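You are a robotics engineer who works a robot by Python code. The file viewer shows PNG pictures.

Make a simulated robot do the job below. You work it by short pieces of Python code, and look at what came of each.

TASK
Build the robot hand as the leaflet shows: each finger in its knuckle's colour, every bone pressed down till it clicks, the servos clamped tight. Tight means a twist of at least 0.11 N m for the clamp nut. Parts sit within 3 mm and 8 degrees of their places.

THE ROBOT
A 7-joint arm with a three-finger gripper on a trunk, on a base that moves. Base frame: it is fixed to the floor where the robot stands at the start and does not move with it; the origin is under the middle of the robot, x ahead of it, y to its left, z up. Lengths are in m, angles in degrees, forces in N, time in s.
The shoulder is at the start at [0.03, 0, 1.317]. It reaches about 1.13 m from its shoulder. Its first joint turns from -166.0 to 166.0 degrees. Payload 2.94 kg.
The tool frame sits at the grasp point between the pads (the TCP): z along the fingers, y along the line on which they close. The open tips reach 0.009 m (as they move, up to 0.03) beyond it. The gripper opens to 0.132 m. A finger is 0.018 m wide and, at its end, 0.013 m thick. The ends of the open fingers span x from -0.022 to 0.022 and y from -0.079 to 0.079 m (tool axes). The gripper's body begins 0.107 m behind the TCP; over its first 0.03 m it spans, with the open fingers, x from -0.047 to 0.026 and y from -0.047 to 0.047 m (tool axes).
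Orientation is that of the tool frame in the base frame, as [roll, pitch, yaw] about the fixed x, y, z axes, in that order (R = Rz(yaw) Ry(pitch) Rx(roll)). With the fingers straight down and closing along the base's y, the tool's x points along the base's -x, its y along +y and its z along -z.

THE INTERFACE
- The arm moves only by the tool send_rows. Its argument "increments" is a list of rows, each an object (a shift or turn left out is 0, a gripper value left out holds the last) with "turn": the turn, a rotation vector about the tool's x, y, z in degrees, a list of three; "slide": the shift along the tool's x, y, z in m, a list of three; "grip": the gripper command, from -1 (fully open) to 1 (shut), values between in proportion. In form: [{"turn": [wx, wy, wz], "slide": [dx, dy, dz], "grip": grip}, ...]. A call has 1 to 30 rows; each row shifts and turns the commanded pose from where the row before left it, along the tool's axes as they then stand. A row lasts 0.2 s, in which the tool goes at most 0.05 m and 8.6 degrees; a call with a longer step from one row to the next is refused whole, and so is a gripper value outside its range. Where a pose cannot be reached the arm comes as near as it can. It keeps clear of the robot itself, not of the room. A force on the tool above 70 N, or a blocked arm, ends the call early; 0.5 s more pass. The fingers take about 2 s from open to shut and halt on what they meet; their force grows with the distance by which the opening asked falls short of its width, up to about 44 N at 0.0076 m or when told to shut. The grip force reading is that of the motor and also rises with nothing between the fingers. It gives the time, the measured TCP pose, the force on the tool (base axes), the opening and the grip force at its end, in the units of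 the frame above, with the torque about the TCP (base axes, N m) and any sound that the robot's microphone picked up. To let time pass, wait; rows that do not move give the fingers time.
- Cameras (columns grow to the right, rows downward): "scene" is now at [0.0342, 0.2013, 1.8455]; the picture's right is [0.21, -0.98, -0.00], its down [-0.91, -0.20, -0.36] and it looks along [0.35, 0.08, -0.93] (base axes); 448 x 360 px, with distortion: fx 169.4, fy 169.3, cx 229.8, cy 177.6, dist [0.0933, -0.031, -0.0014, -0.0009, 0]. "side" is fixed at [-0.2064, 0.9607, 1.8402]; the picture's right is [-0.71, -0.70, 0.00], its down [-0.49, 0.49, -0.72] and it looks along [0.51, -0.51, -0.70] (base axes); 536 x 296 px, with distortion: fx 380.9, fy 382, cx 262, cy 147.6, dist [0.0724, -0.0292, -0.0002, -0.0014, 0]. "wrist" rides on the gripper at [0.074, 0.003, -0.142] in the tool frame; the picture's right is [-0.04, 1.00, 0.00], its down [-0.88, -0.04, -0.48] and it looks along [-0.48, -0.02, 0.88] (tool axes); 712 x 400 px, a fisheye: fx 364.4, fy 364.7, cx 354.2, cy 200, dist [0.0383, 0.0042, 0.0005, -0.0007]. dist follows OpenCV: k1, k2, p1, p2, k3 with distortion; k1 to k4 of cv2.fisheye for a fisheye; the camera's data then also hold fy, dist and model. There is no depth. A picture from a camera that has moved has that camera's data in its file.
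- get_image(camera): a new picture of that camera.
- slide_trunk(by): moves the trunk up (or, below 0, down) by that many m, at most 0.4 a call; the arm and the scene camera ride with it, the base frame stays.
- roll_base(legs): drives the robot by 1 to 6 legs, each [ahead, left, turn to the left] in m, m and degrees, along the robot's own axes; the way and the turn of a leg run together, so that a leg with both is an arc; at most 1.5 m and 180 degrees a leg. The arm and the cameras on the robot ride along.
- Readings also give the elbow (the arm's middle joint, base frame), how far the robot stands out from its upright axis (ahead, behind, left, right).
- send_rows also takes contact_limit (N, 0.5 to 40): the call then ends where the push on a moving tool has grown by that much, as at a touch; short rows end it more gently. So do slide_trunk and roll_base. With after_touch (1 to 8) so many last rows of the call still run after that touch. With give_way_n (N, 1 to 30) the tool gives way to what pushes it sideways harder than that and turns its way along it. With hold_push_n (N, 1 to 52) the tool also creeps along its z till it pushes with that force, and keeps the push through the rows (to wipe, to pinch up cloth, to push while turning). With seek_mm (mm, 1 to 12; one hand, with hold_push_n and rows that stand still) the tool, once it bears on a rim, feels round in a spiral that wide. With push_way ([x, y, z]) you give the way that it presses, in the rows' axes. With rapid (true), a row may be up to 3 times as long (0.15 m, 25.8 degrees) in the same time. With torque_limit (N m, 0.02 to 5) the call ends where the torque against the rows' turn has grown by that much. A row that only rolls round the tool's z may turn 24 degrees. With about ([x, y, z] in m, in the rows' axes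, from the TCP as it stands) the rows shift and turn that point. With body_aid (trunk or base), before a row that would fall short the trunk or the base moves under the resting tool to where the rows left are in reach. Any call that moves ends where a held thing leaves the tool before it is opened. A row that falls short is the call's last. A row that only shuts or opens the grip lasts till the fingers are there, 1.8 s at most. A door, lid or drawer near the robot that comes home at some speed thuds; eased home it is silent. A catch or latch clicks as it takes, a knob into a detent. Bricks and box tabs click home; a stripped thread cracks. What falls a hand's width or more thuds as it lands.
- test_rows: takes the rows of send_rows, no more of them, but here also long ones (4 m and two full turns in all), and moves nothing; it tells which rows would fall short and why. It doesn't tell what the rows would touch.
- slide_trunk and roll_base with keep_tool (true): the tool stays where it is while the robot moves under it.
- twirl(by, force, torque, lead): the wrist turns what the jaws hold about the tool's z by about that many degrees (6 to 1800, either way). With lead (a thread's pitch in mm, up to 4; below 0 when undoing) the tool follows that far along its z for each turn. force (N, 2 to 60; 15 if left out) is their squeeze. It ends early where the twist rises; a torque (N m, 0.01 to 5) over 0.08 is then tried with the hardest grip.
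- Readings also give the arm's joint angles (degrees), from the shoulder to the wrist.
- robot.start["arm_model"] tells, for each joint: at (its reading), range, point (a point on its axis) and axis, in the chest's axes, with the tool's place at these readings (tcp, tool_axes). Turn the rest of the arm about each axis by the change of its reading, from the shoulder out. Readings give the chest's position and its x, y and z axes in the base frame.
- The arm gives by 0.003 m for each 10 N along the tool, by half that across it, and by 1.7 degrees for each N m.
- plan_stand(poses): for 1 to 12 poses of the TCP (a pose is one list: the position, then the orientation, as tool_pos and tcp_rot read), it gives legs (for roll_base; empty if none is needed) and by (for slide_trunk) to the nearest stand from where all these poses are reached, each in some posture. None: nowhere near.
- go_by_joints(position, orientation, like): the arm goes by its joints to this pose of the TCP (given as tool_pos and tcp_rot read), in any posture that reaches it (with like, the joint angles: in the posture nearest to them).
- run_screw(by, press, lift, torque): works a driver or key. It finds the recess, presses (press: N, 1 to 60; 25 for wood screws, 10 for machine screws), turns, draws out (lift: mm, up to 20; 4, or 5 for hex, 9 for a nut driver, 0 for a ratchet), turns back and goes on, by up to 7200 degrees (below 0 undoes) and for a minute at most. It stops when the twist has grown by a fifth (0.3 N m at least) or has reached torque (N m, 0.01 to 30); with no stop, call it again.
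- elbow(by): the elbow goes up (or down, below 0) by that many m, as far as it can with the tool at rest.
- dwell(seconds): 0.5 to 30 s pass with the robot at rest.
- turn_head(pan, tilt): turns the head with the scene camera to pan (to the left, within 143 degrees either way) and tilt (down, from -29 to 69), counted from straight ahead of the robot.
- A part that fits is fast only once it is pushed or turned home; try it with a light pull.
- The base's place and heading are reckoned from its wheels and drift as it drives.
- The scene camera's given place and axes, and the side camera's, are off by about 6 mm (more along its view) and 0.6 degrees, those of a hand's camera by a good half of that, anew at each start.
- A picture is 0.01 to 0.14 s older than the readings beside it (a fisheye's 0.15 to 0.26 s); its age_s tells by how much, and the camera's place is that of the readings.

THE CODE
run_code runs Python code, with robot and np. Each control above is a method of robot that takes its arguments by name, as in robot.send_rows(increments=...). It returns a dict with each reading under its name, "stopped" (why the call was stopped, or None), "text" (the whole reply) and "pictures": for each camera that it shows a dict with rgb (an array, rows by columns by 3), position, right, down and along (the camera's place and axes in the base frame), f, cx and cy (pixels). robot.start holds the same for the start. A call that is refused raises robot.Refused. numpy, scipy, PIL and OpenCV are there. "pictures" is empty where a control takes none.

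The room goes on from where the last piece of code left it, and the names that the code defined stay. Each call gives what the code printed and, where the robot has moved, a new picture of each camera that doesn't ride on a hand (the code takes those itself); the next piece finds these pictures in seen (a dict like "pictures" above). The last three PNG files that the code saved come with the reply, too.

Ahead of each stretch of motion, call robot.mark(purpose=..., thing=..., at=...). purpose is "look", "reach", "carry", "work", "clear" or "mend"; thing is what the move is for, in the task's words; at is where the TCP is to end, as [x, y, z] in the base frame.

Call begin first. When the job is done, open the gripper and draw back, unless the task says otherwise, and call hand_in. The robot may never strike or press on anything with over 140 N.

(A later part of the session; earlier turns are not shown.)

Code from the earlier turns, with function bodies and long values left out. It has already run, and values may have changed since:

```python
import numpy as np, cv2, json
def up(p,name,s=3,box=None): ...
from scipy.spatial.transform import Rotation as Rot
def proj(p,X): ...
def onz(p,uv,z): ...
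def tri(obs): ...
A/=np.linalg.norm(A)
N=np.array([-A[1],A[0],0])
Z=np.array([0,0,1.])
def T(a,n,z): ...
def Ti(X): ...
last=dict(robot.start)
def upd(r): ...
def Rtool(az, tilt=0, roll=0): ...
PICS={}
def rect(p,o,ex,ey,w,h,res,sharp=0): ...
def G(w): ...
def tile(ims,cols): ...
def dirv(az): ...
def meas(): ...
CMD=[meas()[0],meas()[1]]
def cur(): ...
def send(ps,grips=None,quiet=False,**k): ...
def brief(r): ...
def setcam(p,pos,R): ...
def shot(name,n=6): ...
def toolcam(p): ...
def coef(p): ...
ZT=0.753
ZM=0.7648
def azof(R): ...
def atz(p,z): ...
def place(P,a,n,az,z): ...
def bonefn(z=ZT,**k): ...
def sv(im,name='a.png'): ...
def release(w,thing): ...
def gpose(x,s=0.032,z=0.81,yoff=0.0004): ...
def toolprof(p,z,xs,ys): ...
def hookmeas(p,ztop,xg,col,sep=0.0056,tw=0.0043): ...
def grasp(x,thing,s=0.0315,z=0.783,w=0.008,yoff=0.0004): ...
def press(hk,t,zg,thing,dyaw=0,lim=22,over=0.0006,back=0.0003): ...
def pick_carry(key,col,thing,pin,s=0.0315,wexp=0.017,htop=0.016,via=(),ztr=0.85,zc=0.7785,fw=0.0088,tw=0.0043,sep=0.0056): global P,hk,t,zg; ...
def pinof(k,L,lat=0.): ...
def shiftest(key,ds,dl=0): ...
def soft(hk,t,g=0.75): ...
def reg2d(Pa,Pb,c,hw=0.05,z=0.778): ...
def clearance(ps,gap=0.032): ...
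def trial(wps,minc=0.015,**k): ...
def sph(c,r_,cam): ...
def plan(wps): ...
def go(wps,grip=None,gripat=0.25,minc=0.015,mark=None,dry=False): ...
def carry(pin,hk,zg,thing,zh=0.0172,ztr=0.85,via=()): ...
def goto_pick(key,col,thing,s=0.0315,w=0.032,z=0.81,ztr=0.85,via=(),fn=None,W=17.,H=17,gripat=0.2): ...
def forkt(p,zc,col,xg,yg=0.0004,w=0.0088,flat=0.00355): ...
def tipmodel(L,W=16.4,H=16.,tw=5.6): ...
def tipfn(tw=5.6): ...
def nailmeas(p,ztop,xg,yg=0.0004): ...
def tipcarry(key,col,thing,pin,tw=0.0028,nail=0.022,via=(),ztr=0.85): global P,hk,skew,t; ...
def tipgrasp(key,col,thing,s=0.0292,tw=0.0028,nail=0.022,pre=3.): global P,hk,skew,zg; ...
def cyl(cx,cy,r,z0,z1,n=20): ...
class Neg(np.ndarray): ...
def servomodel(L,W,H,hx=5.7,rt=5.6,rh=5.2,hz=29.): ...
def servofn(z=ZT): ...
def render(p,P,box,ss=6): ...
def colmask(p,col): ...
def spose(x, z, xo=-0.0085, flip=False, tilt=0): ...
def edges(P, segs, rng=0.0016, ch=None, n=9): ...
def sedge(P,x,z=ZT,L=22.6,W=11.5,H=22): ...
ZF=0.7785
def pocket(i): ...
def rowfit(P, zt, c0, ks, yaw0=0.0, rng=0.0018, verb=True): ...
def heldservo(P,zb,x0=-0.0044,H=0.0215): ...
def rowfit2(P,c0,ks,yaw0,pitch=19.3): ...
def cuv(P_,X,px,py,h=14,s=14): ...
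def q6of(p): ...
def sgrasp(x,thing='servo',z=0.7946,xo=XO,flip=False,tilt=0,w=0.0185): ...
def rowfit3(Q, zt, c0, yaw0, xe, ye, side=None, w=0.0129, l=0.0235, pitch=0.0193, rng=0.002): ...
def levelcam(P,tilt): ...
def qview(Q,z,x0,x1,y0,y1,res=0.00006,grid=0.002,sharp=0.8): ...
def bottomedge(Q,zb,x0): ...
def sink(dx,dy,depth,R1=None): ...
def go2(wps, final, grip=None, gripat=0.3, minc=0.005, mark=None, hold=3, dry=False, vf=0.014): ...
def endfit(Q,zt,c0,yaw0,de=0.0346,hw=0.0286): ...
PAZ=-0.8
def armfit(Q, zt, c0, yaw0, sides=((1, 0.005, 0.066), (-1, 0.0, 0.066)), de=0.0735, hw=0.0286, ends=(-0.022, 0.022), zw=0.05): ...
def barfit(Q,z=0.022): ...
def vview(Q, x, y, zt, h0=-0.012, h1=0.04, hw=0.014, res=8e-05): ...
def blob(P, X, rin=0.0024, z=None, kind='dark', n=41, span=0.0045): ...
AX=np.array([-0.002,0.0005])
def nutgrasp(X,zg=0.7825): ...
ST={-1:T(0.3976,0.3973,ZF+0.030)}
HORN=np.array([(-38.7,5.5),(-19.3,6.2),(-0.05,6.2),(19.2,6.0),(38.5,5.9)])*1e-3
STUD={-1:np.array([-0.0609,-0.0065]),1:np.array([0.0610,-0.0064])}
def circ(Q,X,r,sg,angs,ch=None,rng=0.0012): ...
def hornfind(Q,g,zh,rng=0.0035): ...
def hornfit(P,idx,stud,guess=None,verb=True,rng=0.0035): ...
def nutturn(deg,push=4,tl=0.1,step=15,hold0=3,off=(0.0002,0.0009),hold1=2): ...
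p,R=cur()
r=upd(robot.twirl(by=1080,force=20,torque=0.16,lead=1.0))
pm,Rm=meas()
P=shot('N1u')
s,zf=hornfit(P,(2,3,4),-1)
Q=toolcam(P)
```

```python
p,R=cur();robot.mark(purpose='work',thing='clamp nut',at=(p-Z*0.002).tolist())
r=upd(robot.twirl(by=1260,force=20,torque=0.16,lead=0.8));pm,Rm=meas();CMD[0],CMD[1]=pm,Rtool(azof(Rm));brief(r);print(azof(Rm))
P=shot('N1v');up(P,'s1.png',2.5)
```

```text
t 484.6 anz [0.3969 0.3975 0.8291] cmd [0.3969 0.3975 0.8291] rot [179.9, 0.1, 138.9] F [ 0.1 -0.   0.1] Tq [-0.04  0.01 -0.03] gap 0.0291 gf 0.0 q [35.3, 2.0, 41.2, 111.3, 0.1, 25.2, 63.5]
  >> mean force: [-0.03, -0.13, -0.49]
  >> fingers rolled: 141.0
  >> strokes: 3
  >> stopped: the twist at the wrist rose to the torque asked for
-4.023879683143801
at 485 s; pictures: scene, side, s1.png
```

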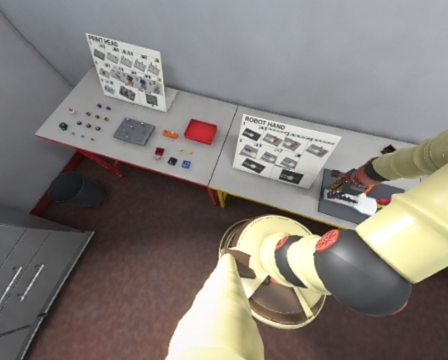

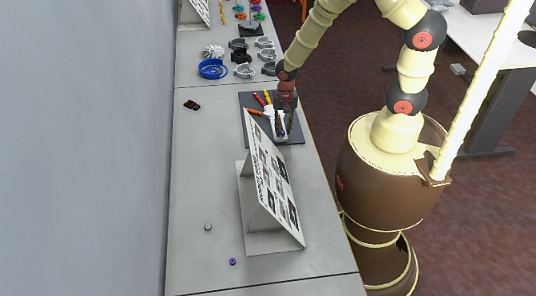

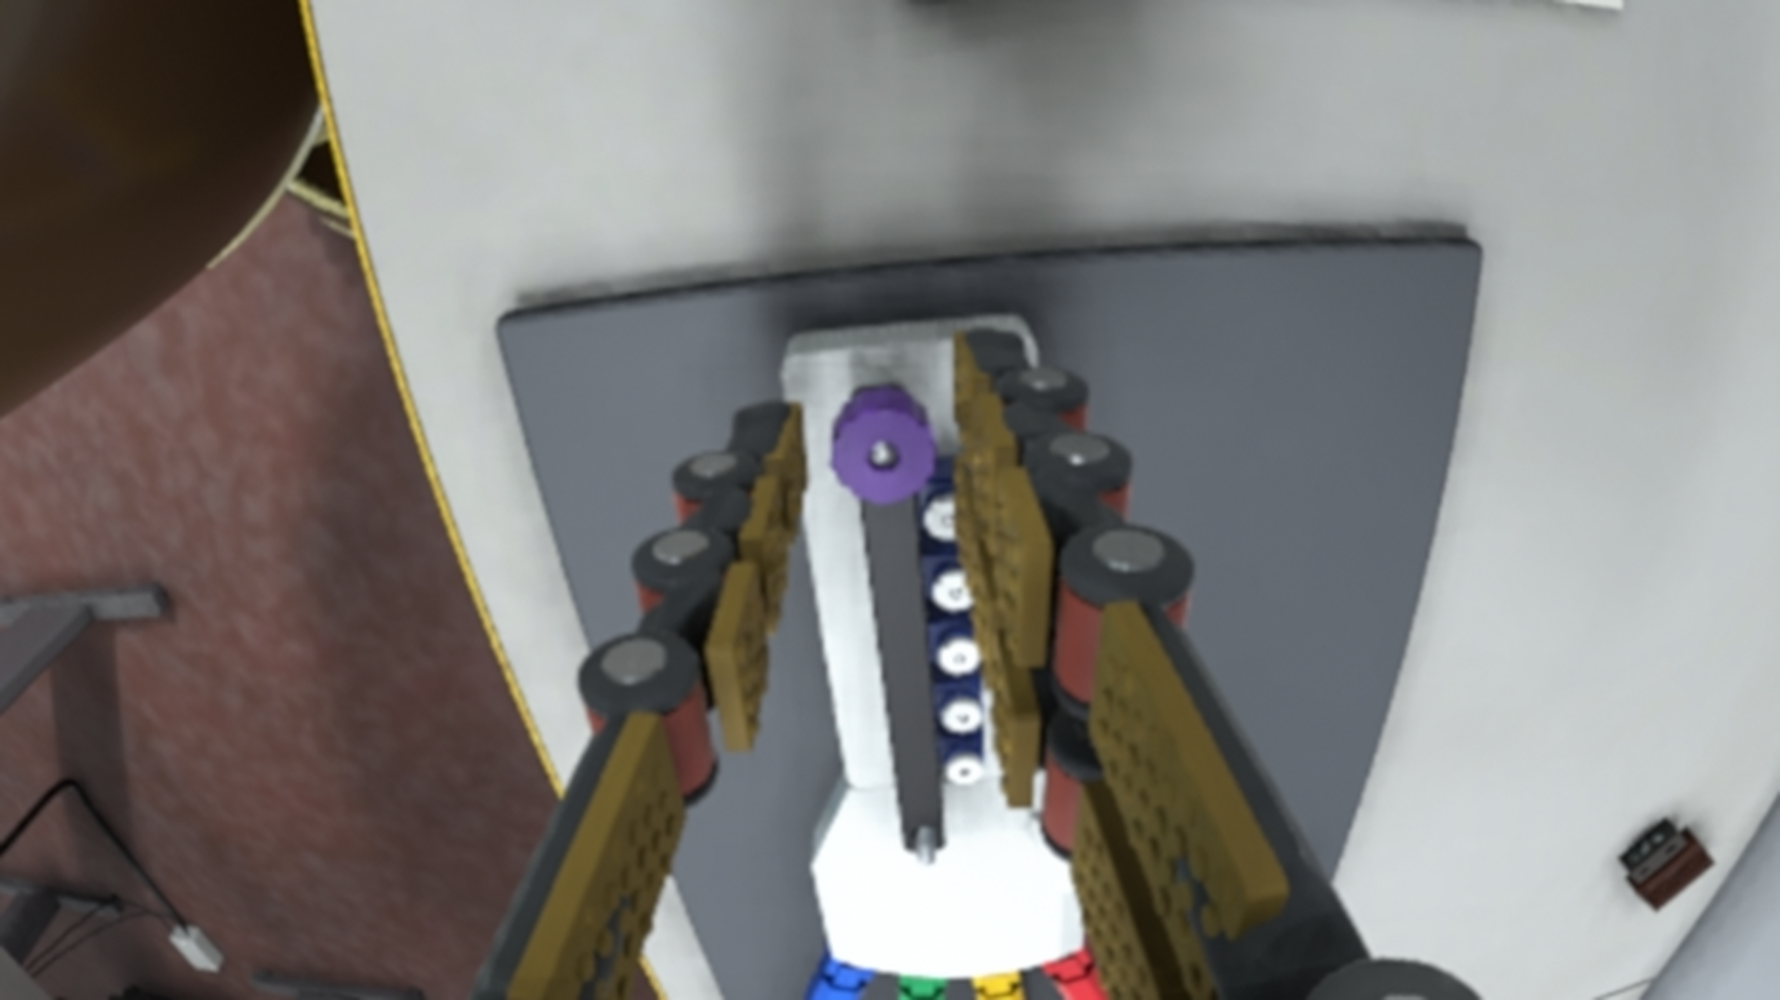

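```python
print(r['text'])
from scipy.optimize import least_squares
def forecam(P,hornidx,segs,verb=True):
    # camera pose in the forearm frame (x toward palm, y toward thumb side, z up from its top), fitted to horn centres and outline edges
    p,R=P['tcp'];mid=atz(ST[-1]-dirv(PAZ)*STUD[-1][0]-dirv(PAZ+90)*STUD[-1][1],ZF);F=np.array([dirv(PAZ),dirv(PAZ+90),Z])
    Rm=P['meas'][1];p0=F@(p-mid)-F@R.apply([AX[0],AX[1],0]);R0=Rot.from_matrix(F)*R
    def cam(x): return setcam(dict(P),p0+x[:3]*1e-3,Rot.from_rotvec(x[3:],degrees=True)*R0)
    x=np.zeros(6);coef(P)
    for it in range(3):
        Qf=cam(x);U=[];Xs=[];E=[]
        for i in hornidx:
            g=hornfind(Qf,HORN[i],HH,0.002 if it==0 else 0.001)[0];U.append(proj(Qf,[g[0],g[1],HH])[0]);Xs.append([*HORN[i],HH])
        for X0,X1,nrm,sg in segs:
            X0,X1,nrm=map(np.array,(X0,X1,nrm));e=edges(Qf,[(X0,X1,nrm,sg)],0.002 if it==0 else 0.0008,n=11)[0]
            for s_,d in zip(np.linspace(0,1,11),e): E.append((proj(Qf,X0+(X1-X0)*s_+d*nrm)[0],X0,nrm))
        def res(x):
            Q_=cam(x);o=[]
            for u,X in zip(U,Xs): o+=list((onz(Q_,u[None],X[2])[0]-X)[:2]*1e3/0.2)
            for u,X0,nrm in E: o.append((onz(Q_,u[None],X0[2])[0]-X0)@nrm*1e3/0.25)
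            return np.r_[o,x[2]/1.5,x[3]/0.3,x[4]/0.3]
        sol=least_squares(res,x,loss='soft_l1');x=sol.x
    if verb: print('pose',x.round(2),'rms',np.sqrt(np.mean(sol.fun**2)).round(2))
    return cam(x)
HH=0.0182;HW=0.0286;DE=-0.0735
Qv=forecam(PICS['N1v'],(1,2,3,4),[((DE,-0.022,0),(DE,0.005,0),(1,0,0),1),((-0.071,-HW,0),(-0.064,-HW,0),(0,1,0),1),((-0.03,-HW,0),(0.05,-HW,0),(0,1,0),1)])
Qu=forecam(PICS['N1u'],(2,3,4),[((DE,-0.01,0),(DE,0.022,0),(1,0,0),1),((-0.066,HW,0),(0.05,HW,0),(0,1,0),-1),((0,-HW,0),(0.05,-HW,0),(0,1,0),1)])
Qt=forecam(PICS['N1t'],(1,2,3,4),[((DE,-0.0,0),(DE,0.022,0),(1,0,0),1),((-0.066,HW,0),(0.05,HW,0),(0,1,0),-1),((-0.005,-HW,0),(0.05,-HW,0),(0,1,0),1)])
def fview(Qf,h,x0,x1,y0,y1,res=0.00006,grid=0.002):
    im=rect(Qf,np.array([x0,y1,h]),np.array([1.,0,0]),np.array([0,-1.,0]),x1-x0,y1-y0,res,0.6).copy()
    for x in np.arange(np.ceil(x0/grid)*grid,x1,grid):
        c=int((x-x0)/res);cv2.putText(im,'%d'%round(x*1e3),(c-10,12),0,0.35,(255,0,255),1)
        for y in np.arange(np.ceil(y0/grid)*grid,y1,grid): cv2.drawMarker(im,(c,int((y1-y)/res)),(255,0,255),cv2.MARKER_CROSS,4,1)
    for y in np.arange(np.ceil(y0/grid)*grid,y1,grid): cv2.putText(im,'%d'%round(y*1e3),(1,int((y1-y)/res)+4),0,0.35,(255,0,255),1)
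    return im
def nuttop(Qf,stud,h0=0.03):
    S_=STUD[stud];d=S_-Qf['position'][:2];a0=np.degrees(np.arctan2(d[1],d[0]))
    X,r_,e_=circ(Qf,(S_[0],S_[1],h0),0.0100,0,a0+np.arange(-70,71,4.),[0,1,-1],0.0015)
    u=d/np.linalg.norm(d);far=(X[:2]-Qf['position'][:2])@u+r_;C=Qf['position']
    h=C[2]-(C[2]-h0)*(np.linalg.norm(d)+0.0100)/far
    print('centre',(X*1e3).round(2),'r %.2f e %.2f -> top of nut %.1f'%(r_*1e3,e_*1e3,h*1e3));return h
for Qf in(Qt,Qu,Qv): nuttop(Qf,-1,0.031)
sv(tile([fview(Qf,h,-0.079,-0.043,-0.024,0.012) for h in(0.030,0.019) for Qf in(Qt,Qu,Qv)],3),'s1.png')
```

```text
clock: 484.6
tool_pos: [0.5563, 0.0779, 0.8291]
tcp_rot: [179.9, 0.1, 138.9]
contact_force: [0.1, -0.1, 0.1]
mean force: [-0.03, -0.13, -0.49]
torque: [-0.03, 0.03, -0.03]
finger_gap: 0.0291
grasp_force: 0.0
joint angles: [35.3, 2.0, 41.2, 111.3, 0.1, 25.2, 63.5]
elbow: [0.355, -0.0072, 1.4516]
trunk travel left (down, up): [-0.159, 0.381]
robot x, y, heading: [0.1655, -0.1072, 57.9]
stands out: [0.431, 0.299, 0.285, 0.3]
chest position: [0.164, -0.1042, 1.0941]
chest axes: [[0.5318, 0.8468, -0.003], [-0.8469, 0.5318, 0.0008], [0.0023, 0.0021, 1.0]]
head pan, tilt: [12.3, 68.8]
fingers rolled: 141.0
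strokes: 3
stopped: the twist at the wrist rose to the torque asked for
pose [-0.12 -0.88 -0.13  0.01  0.09  0.37] rms 1.09
pose [ 0.04 -0.1   1.22  0.14  0.18  0.09] rms 0.63
pose [-1.14  0.9   0.8  -0.29  0.39  0.37] rms 0.67
centre [-60.95  -6.84  31.  ] r 10.78 e 0.19 -> top of nut 33.1
centre [-60.89  -6.81  31.  ] r 9.59 e 0.16 -> top of nut 30.8
centre [-60.87  -6.34  31.  ] r 9.89 e 0.12 -> top of nut 30.8
at 485 s; pictures: s1.png
```

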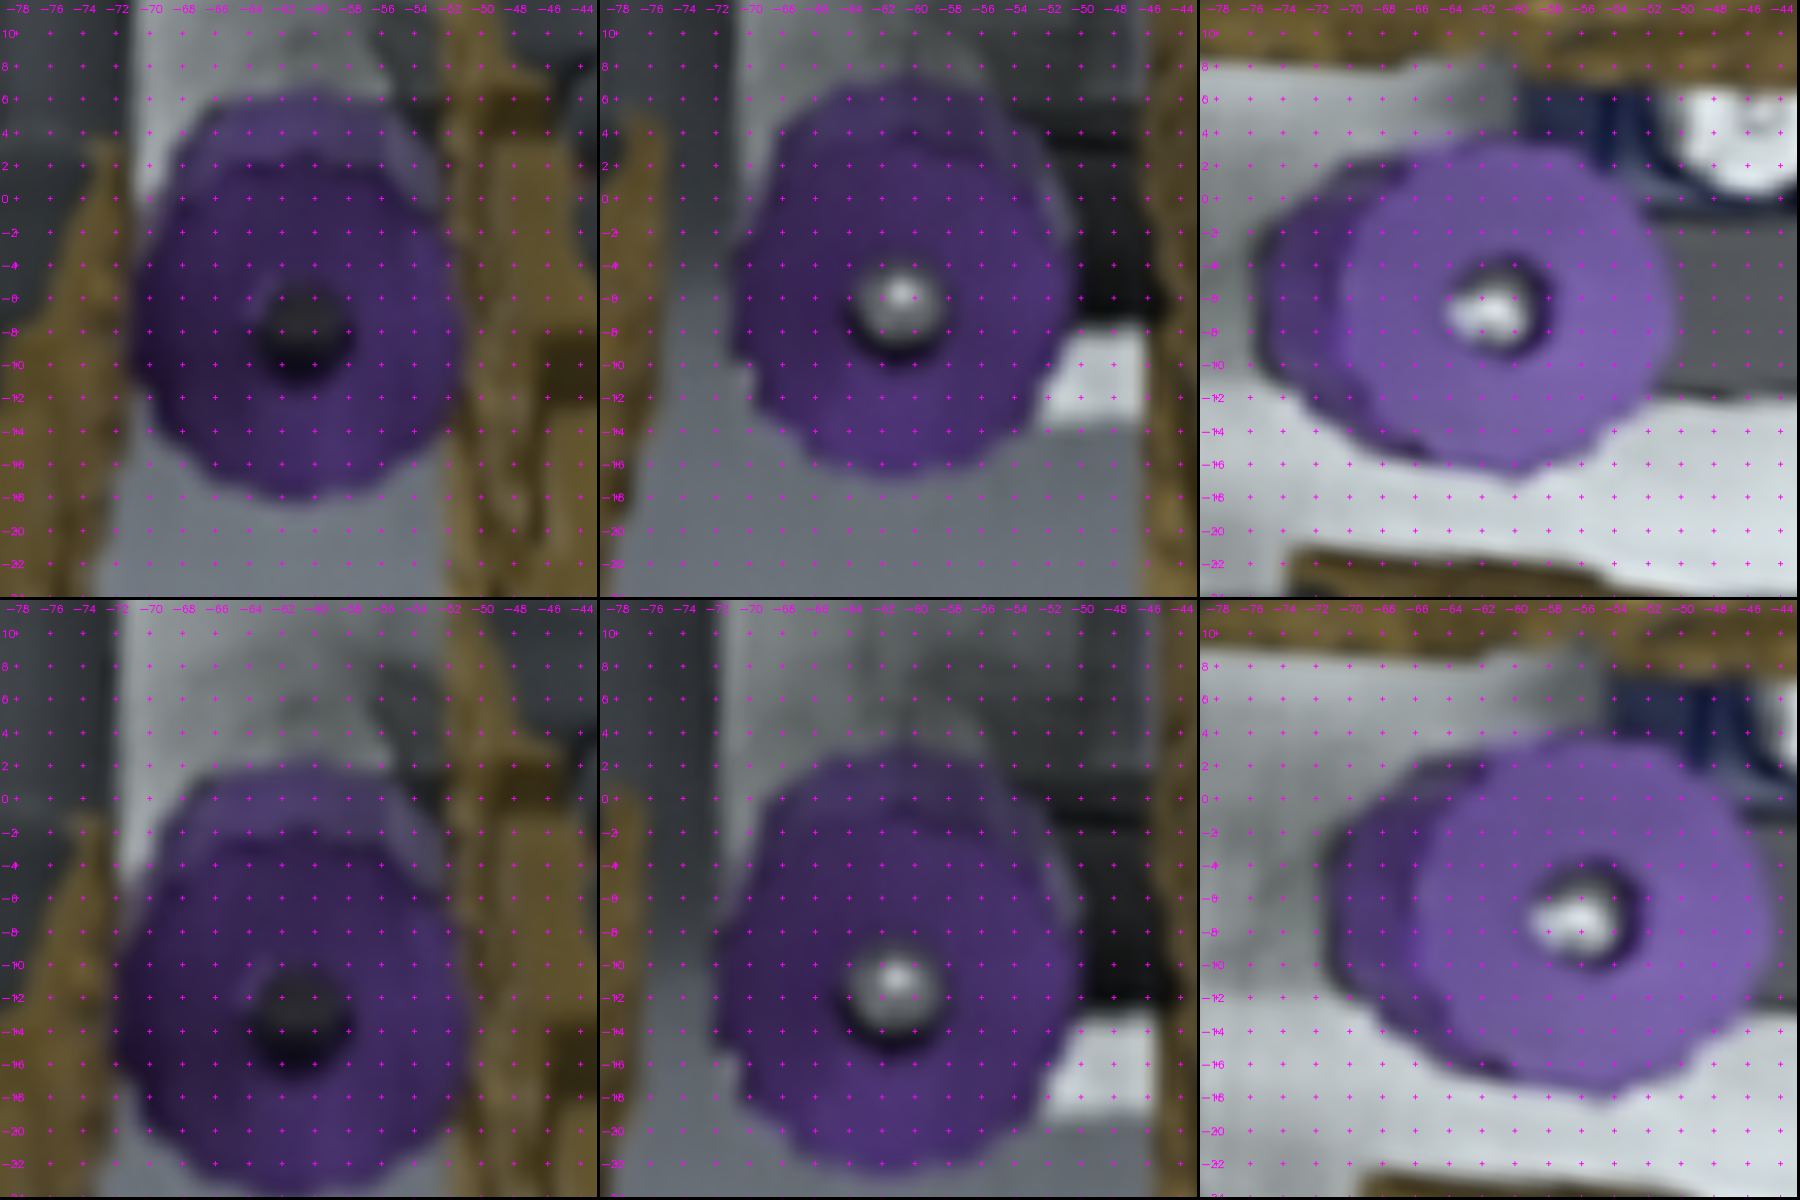

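```python
p,R=cur();R1=Rtool(180);p1=T(-0.1205,0.6472,0.795)
robot.mark(purpose='clear',thing='clamp nut',at=atz(p,0.87).tolist())
wps=[(atz(p,0.875)+A*0.004,R),(T(0.44,0.67,0.88),Rtool(85)),(T(0.15,0.715,0.87),Rtool(150)),(atz(p1,0.852)+N*0.015,R1),(atz(p1,0.82),R1)]
go2(wps,(p1,R1),grip=G(0.033),mark=dict(purpose='reach',thing='clamp nut',at=p1.tolist()))
HN=0.011
P=shot('N2h');up(P,'s1.png',2.5);p,R=cur();Q=toolcam(P)
zt=p[2]-ZT-HN;X=blob(Q,(-0.002,0,zt),span=0.007);X=blob(Q,X,span=0.005);print(X*1e3)
sv(tile([qview(Q,z,-0.02,0.02,-0.02,0.02,0.00005) for z in(zt,zt+HN)],2),'s2.png')
```

```text
30 rapid 0.048 9.5 every row is in reach {'leaflet': (0.039, 'cam', [0.3, 0.69, 0.88]), 'wall': (0.11, 'hand', [0.17, 0.71, 0.87]), 'reach': 0.69}
t 491.3 anz [-0.1194  0.6467  0.794 ] cmd [-0.1202  0.6471  0.7948] rot [-179.7, -0.3, -37.2] F [ 0.4  0.1 -0.8] Tq [0.02 0.01 0.03] gap 0.0328 gf 0.1 q [-22.3, 36.5, 28.1, 70.9, -0.5, 43.9, -62.3]
  >> mean force: [0.13, 0.08, -0.29]
[-2.3836  1.1846 30.75  ]
at 491 s; pictures: scene, side, s1.png, s2.png
```

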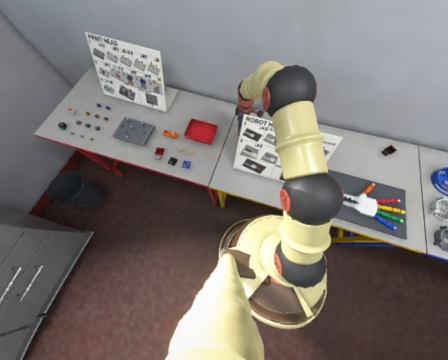

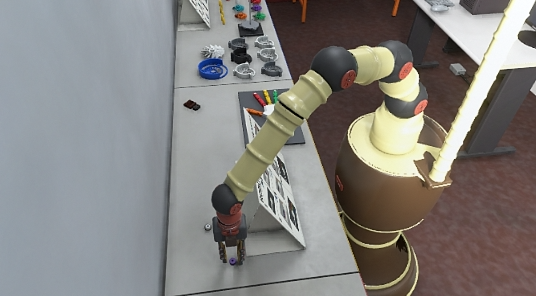

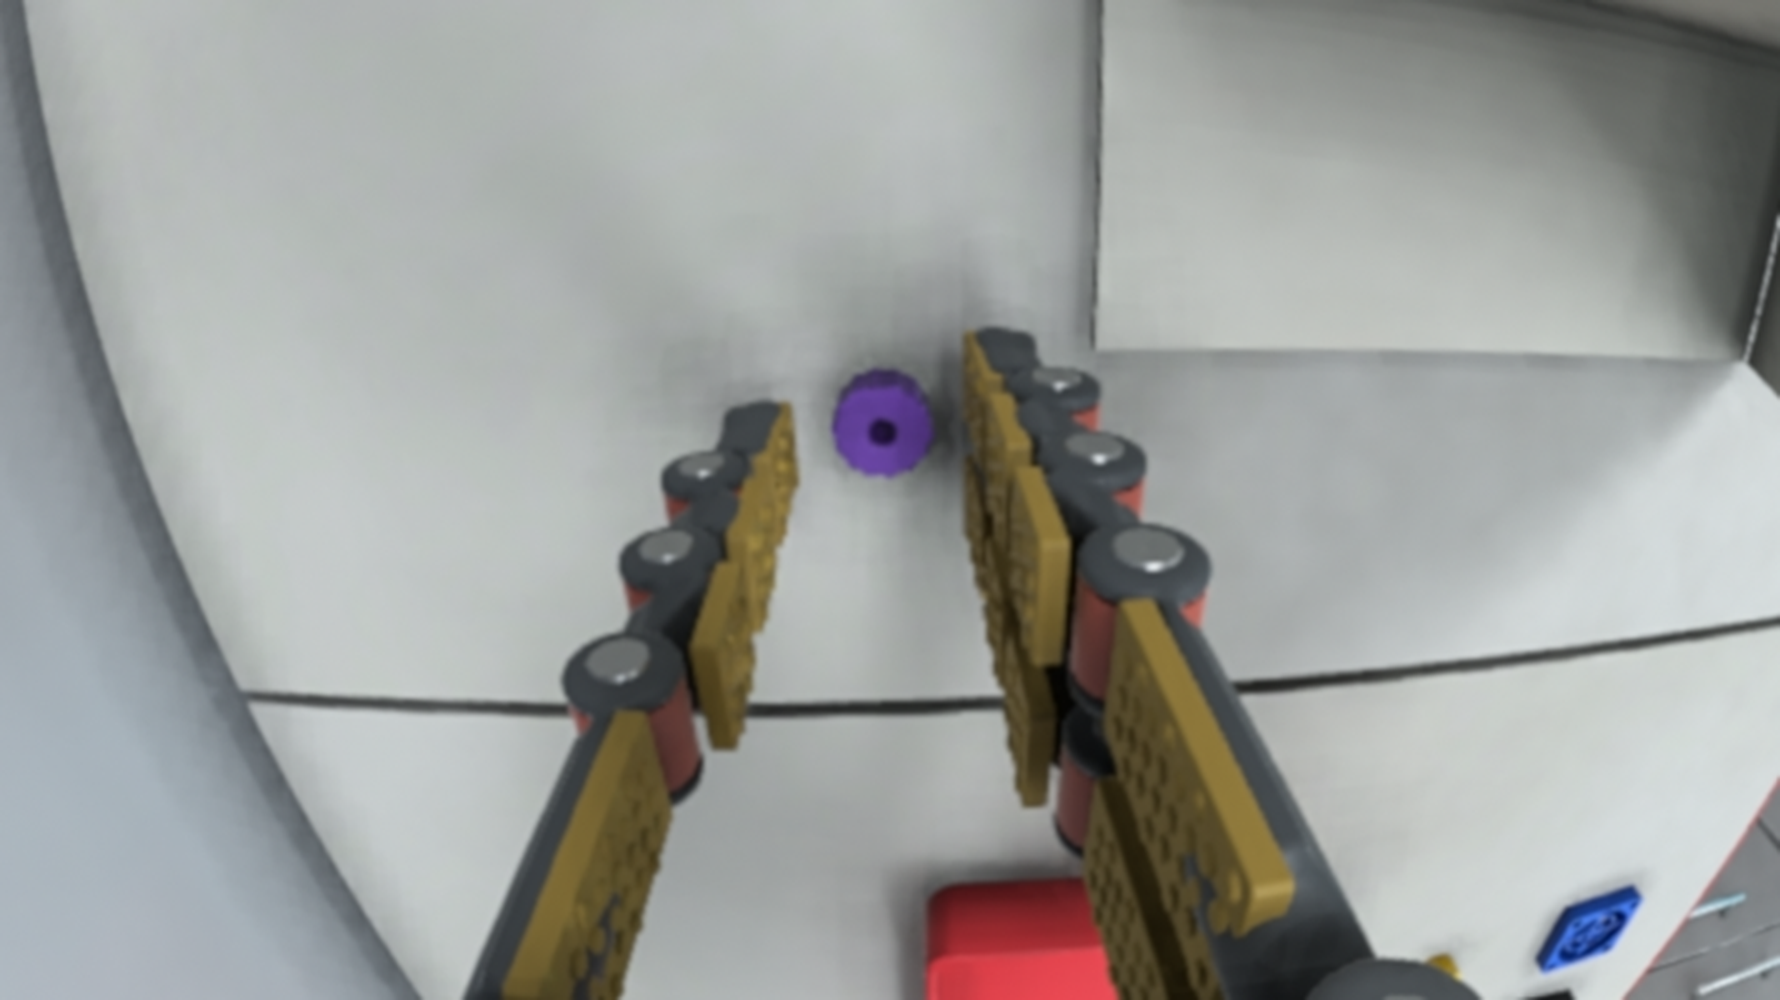

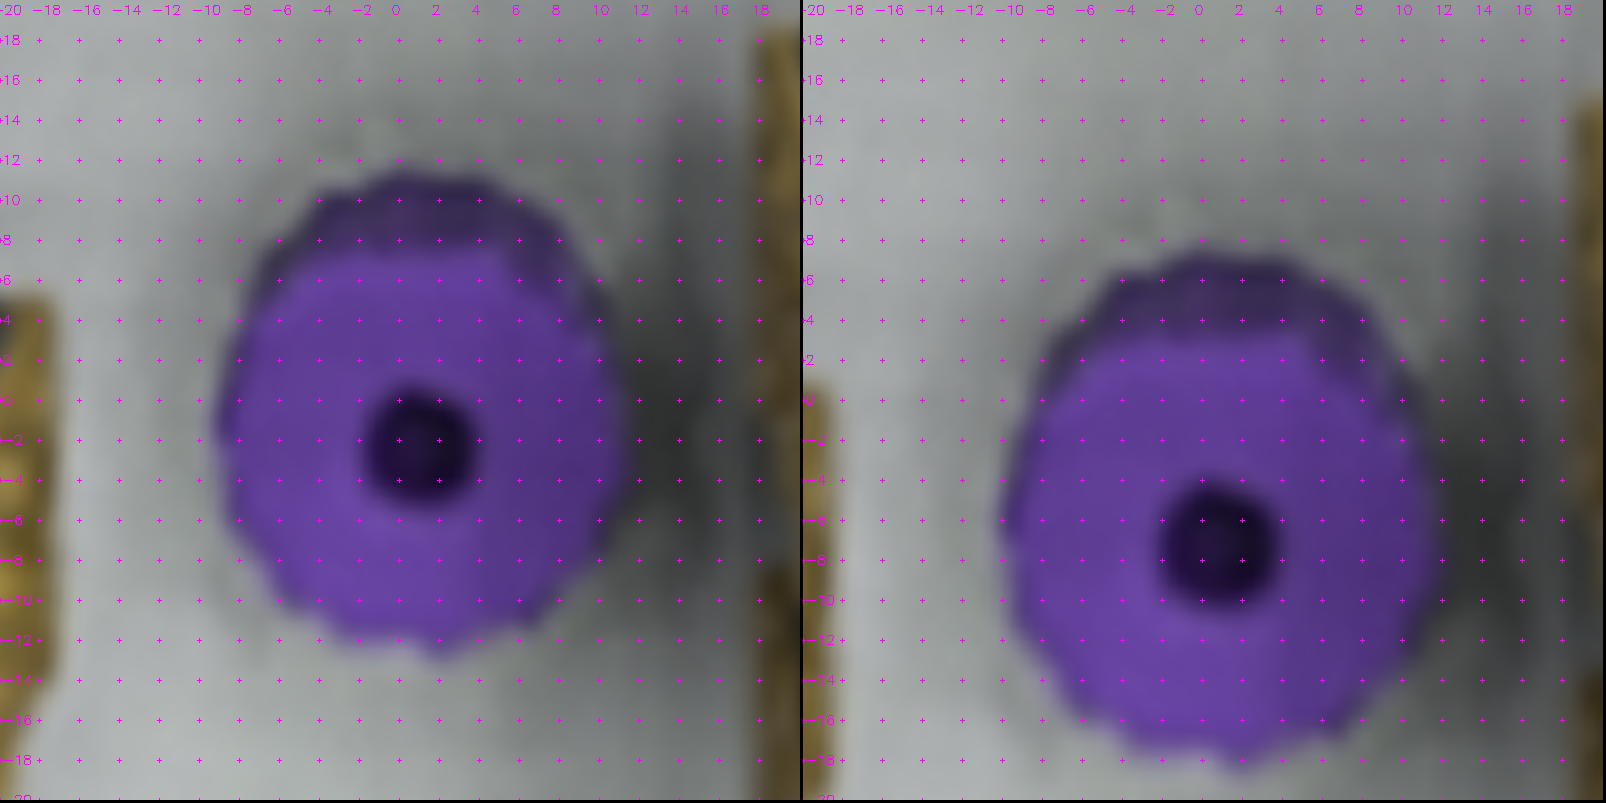

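```python
HN=0.0105
nutgrasp(np.array([-0.0025,0.0008]))
P=shot('N2g');p,R=cur();Q=toolcam(P);zt=p[2]-ZT-HN;print(zt)
print([np.round(q*1e3,2) for q in circ(Q,(-0.0017,0.001,zt),0.0101,1,np.arange(130,231,4.),[0,1,0])])
sv(tile([qview(Q,z,-0.02,0.02,-0.02,0.02,0.00005) for z in(zt,zt+HN)],2),'s2.png')
```

```text
low [-3.8619  0.2228 18.725 ]
t 494.5 anz [-0.1211  0.6475  0.7815] cmd [-0.1217  0.6473  0.782 ] rot [-179.8, -0.5, -37.3] F [ 0.2 -0.8  0.3] Tq [ 0.01 -0.04 -0.01] gap 0.0199 gf 25.6 q [-22.5, 37.9, 28.2, 70.1, -0.7, 43.7, -62.0]
  >> mean force: [-0.1, 0.09, -0.04]
0.018541565289812496
[array([-2.61,  1.06, 18.54]), np.float64(10.03), np.float64(0.25)]
at 495 s; pictures: scene, side, s2.png
```

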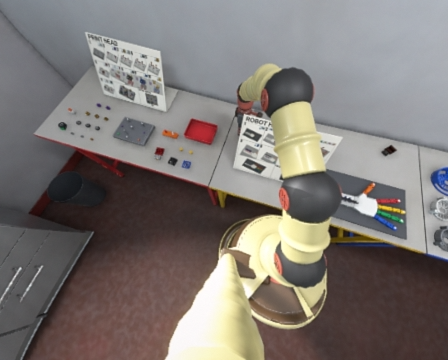

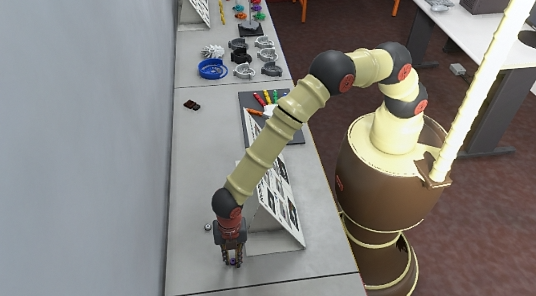

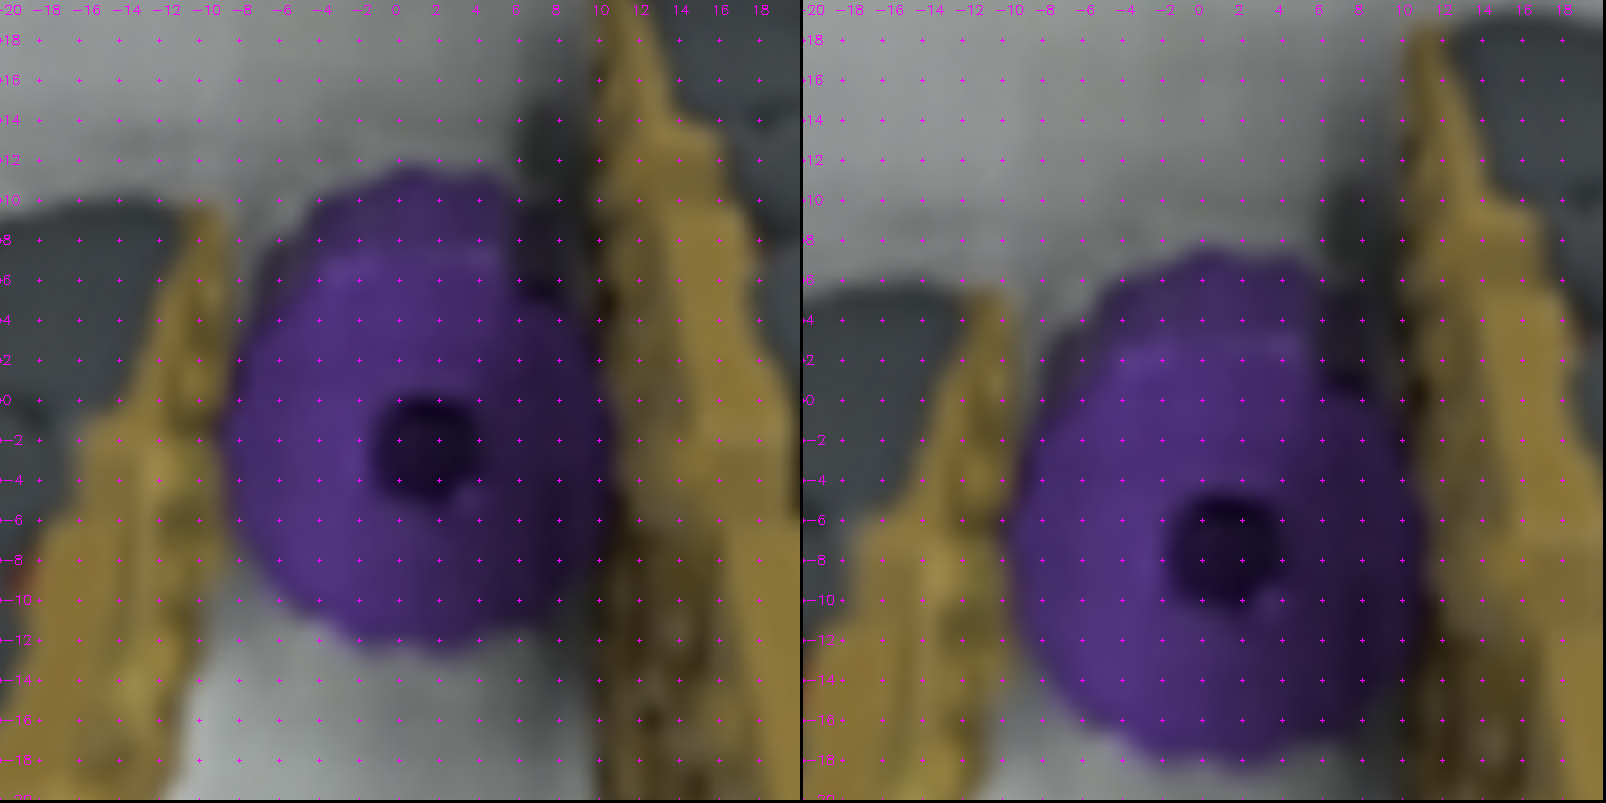

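```python
def s25(u,v): return np.array([[u,v]])/2.5-0.3
X,e=tri([(PICS['N1u'],s25(1450,268)),(PICS['S5k'],s25(742,49))]);print('wedge tip',Ti(X),e)
X,e=tri([(PICS['N1u'],s25(1460,513)),(PICS['N1v'],s25(812,863))]);print('palm corner',Ti(X),e)
X,e=tri([(PICS['N1u'],s25(1362,462)),(PICS['N1v'],s25(850,787))]);print('forearm corner',Ti(X),e)
X,e=tri([(PICS['N1u'],s25(1608,507)),(PICS['N1v'],s25(828,950))]);print('palm far corner',Ti(X),e)
print(ZF,Ti(ST[1]))
```

```text
wedge tip [0.528  0.4252 0.7889] [0.0005, 0.0005]
palm corner [0.5496 0.3586 0.7836] [0.0004, 0.0004]
forearm corner [0.5153 0.3755 0.7841] [0.0003, 0.0003]
palm far corner [0.6111 0.3534 0.7767] [0.0014, 0.0014]
0.7785 [0.5196 0.3956 0.8085]
at 495 s; pictures: none, as the robot has not moved
```

```python
NT=np.array([-0.0025,0.0012]);ZB=0.029
p,R=cur();R1=Rtool(180+PAZ)
p1=ST[1]+Z*0.0038-R1.apply([NT[0]-AX[0],NT[1]-AX[1],ZB])
wps=[(atz(p,0.852)+N*0.018,R),(T(0.15,0.715,0.865),R1),(T(0.45,0.66,0.875),R1),(atz(p1,0.89),R1),(atz(p1,0.862),R1)]
go2(wps,(p1,R1),mark=dict(purpose='carry',thing='clamp nut',at=p1.tolist()),vf=0.011)
P=shot('N2k');up(P,'s1.png',2.5);p,R=cur();Q=toolcam(P)
s,zf=hornfit(P,(0,1,2,3),1)
sv(tile([qview(Q,z,-0.135,0.03,-0.04,0.035,0.00012,0.005) for z in(p[2]-ZF-0.0182,p[2]-ZF)],2),'s2.png')
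```

```text
30  0.04 7.5 every row is in reach {'leaflet': (0.047, 'hand', [-0.12, 0.65, 0.8]), 'wall': (0.111, 'finger', [0.15, 0.71, 0.86]), 'reach': 0.69}
t 501.3 anz [0.5212 0.3969 0.841 ] cmd [0.5204 0.3965 0.8412] rot [-179.8, -0.3, -37.7] F [ 0.1 -0.2  0. ] Tq [ 0.01 -0.    0.02] gap 0.0199 gf 25.0 q [48.0, 8.7, 38.2, 100.9, 0.1, 31.8, -132.6]
  >> mean force: [-0.09, -0.15, -0.1]
stud [-7.62  2.29] scaled [-7.62  2.29] yaw 0.77 zf 62.7 kin 62.7 res [0.06 0.05 0.09 0.08] [[-107.2, -11.0], [-87.7, -11.5], [-68.4, -11.2], [-49.3, -10.6]]
at 501 s; pictures: scene, side, s1.png, s2.png
```

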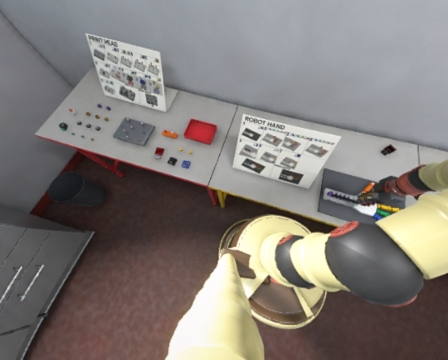

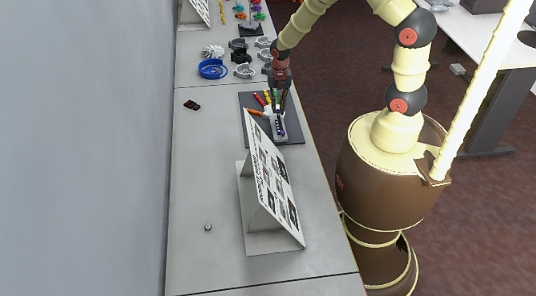

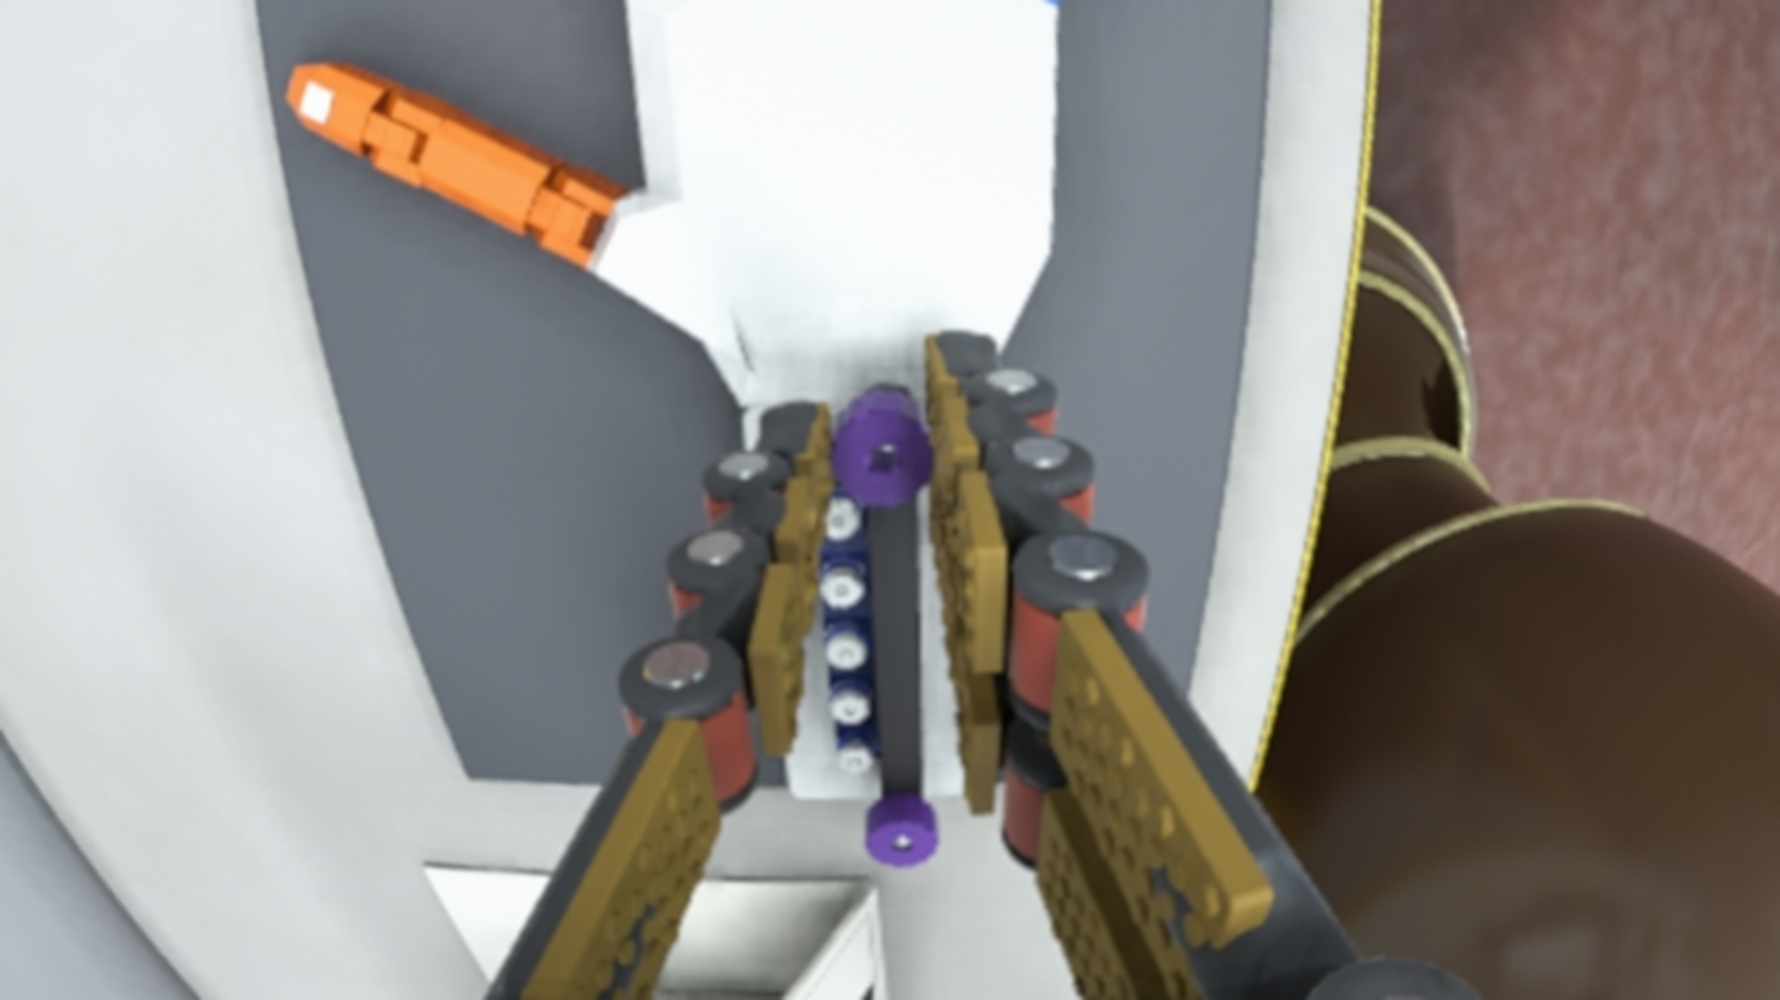

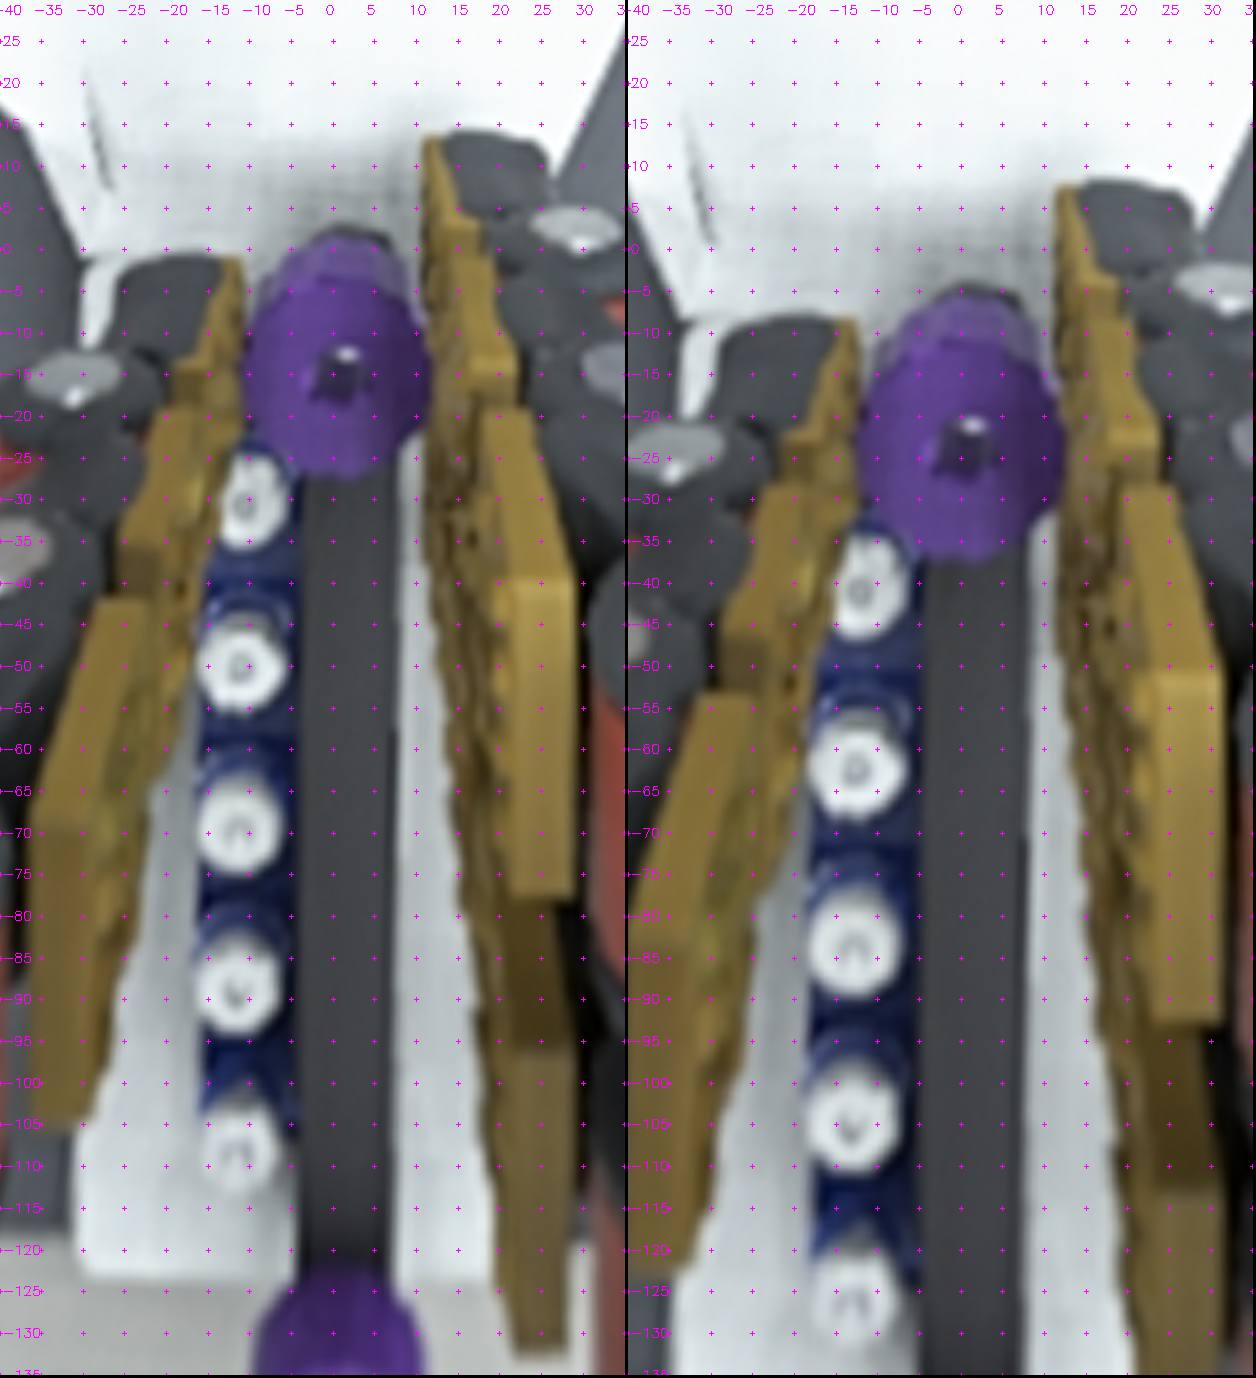

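```python
s,zf=hornfit(P,(0,1,2,3,4),1,guess=np.array([-0.005,0.001]),rng=0.002)
Q=toolcam(P)
sv(tile([qview(Q,zf-h,-0.02,0.016,-0.036,0.02,0.00007) for h in(0.0,0.013)],2),'s1.png')
# has the board moved against the leaflet?
for nm,c1,c2 in(('S5k',(398,649),(878,798)),('N1k',(362,463),(858,622)),('N2k',(469,777),(874,881))):
    P_=PICS[nm];print(nm,Ti(onz(P_,s25(*c1),ZM)[0]),Ti(onz(P_,s25(*c2),ZT+0.002)[0]))
print(last['robot x, y, heading'],last['chest position'],last['chest axes'])
```

```text
stud [-8.82  2.2 ] scaled [-8.14  2.28] yaw 0.91 zf 61.9 kin 62.7 res [0.22 0.4  0.22 0.16 0.15] [[-108.3, -11.3], [-89.4, -11.8], [-69.4, -11.4], [-50.4, -11.0], [-30.9, -10.3]]
S5k [0.3749 0.5527 0.7648] [0.3033 0.4105 0.755 ]
N1k [0.3749 0.5513 0.7648] [0.3064 0.4097 0.755 ]
N2k [0.3729 0.5533 0.7648] [0.3042 0.4111 0.755 ]
[0.1655, -0.1072, 57.9] [0.1654, -0.1043, 1.0951] [[0.5318, 0.8468, -0.0029], [-0.8468, 0.5318, 0.0017], [0.003, 0.0016, 1.0]]
at 501 s; pictures: s1.png
```

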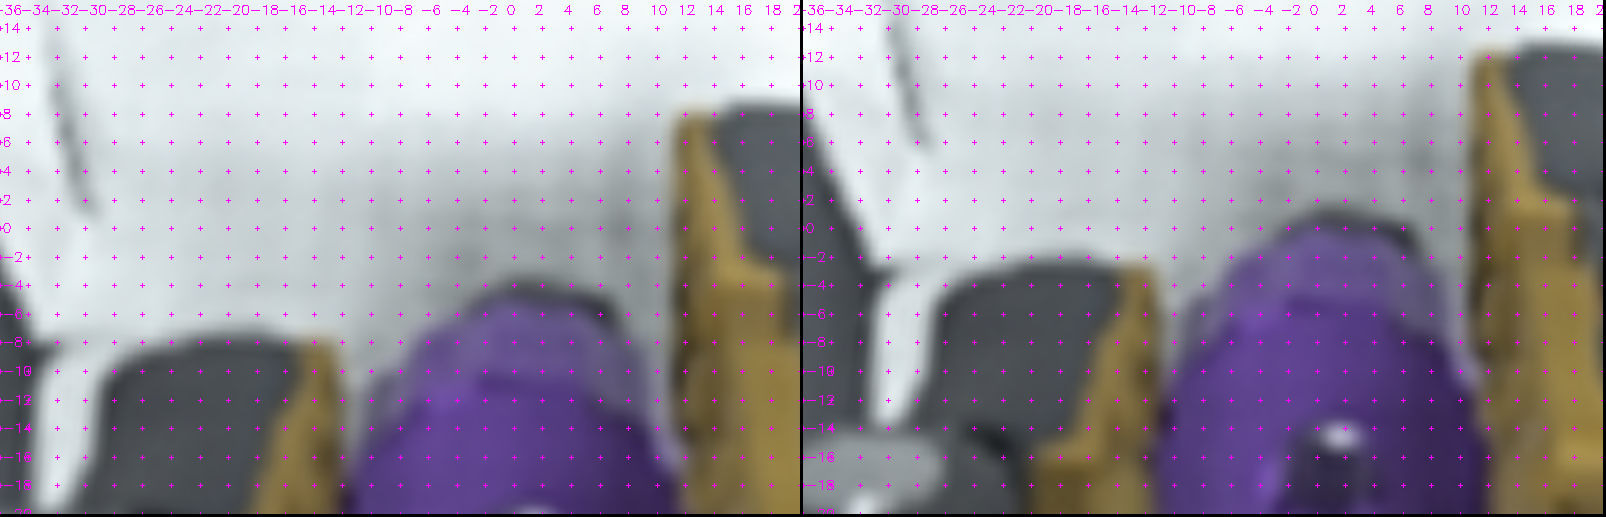

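```python
p,R=cur();p1=p+R.apply([-0.0046,0.0008,0.0014])
robot.mark(purpose='carry',thing='clamp nut',at=(p1-Z*0.008).tolist())
send([(p+R.apply([-0.0046,0.0008,0.0004]),R)]+[(p1,R)]*4)
P=shot('N2k2');Q=toolcam(P)
s,zf=hornfit(P,(0,1,2,3,4),1,guess=np.array([-0.005,0.001]),rng=0.002)
sv(tile([qview(Q,zf-h,-0.02,0.016,-0.036,0.02,0.00007) for h in(0.0,0.013)]+[qview(Q,z,-0.02,0.016,-0.028,0.028,0.00007) for z in(0.0185,0.029)],2),'s1.png')
```

```text
t 502.3 anz [0.5165 0.3952 0.8399] cmd [0.5159 0.3956 0.8398] rot [-179.8, -0.2, -37.8] F [-0.1  0.7  0.2] Tq [ 0.02  0.02 -0.01] gap 0.0199 gf 25.5 q [47.7, 8.4, 38.5, 101.5, 0.1, 31.4, -132.3]
  >> mean force: [-0.1, 0.06, -0.19]
stud [-1.49  0.13] scaled [-1.92  0.08] yaw 0.24 zf 61.9 kin 61.3 res [0.51 0.33 0.33 0.46 0.57] [[-101.4, -12.6], [-81.4, -12.7], [-62.3, -12.5], [-42.9, -12.3], [-24.5, -12.6]]
at 502 s; pictures: scene, side, s1.png
```

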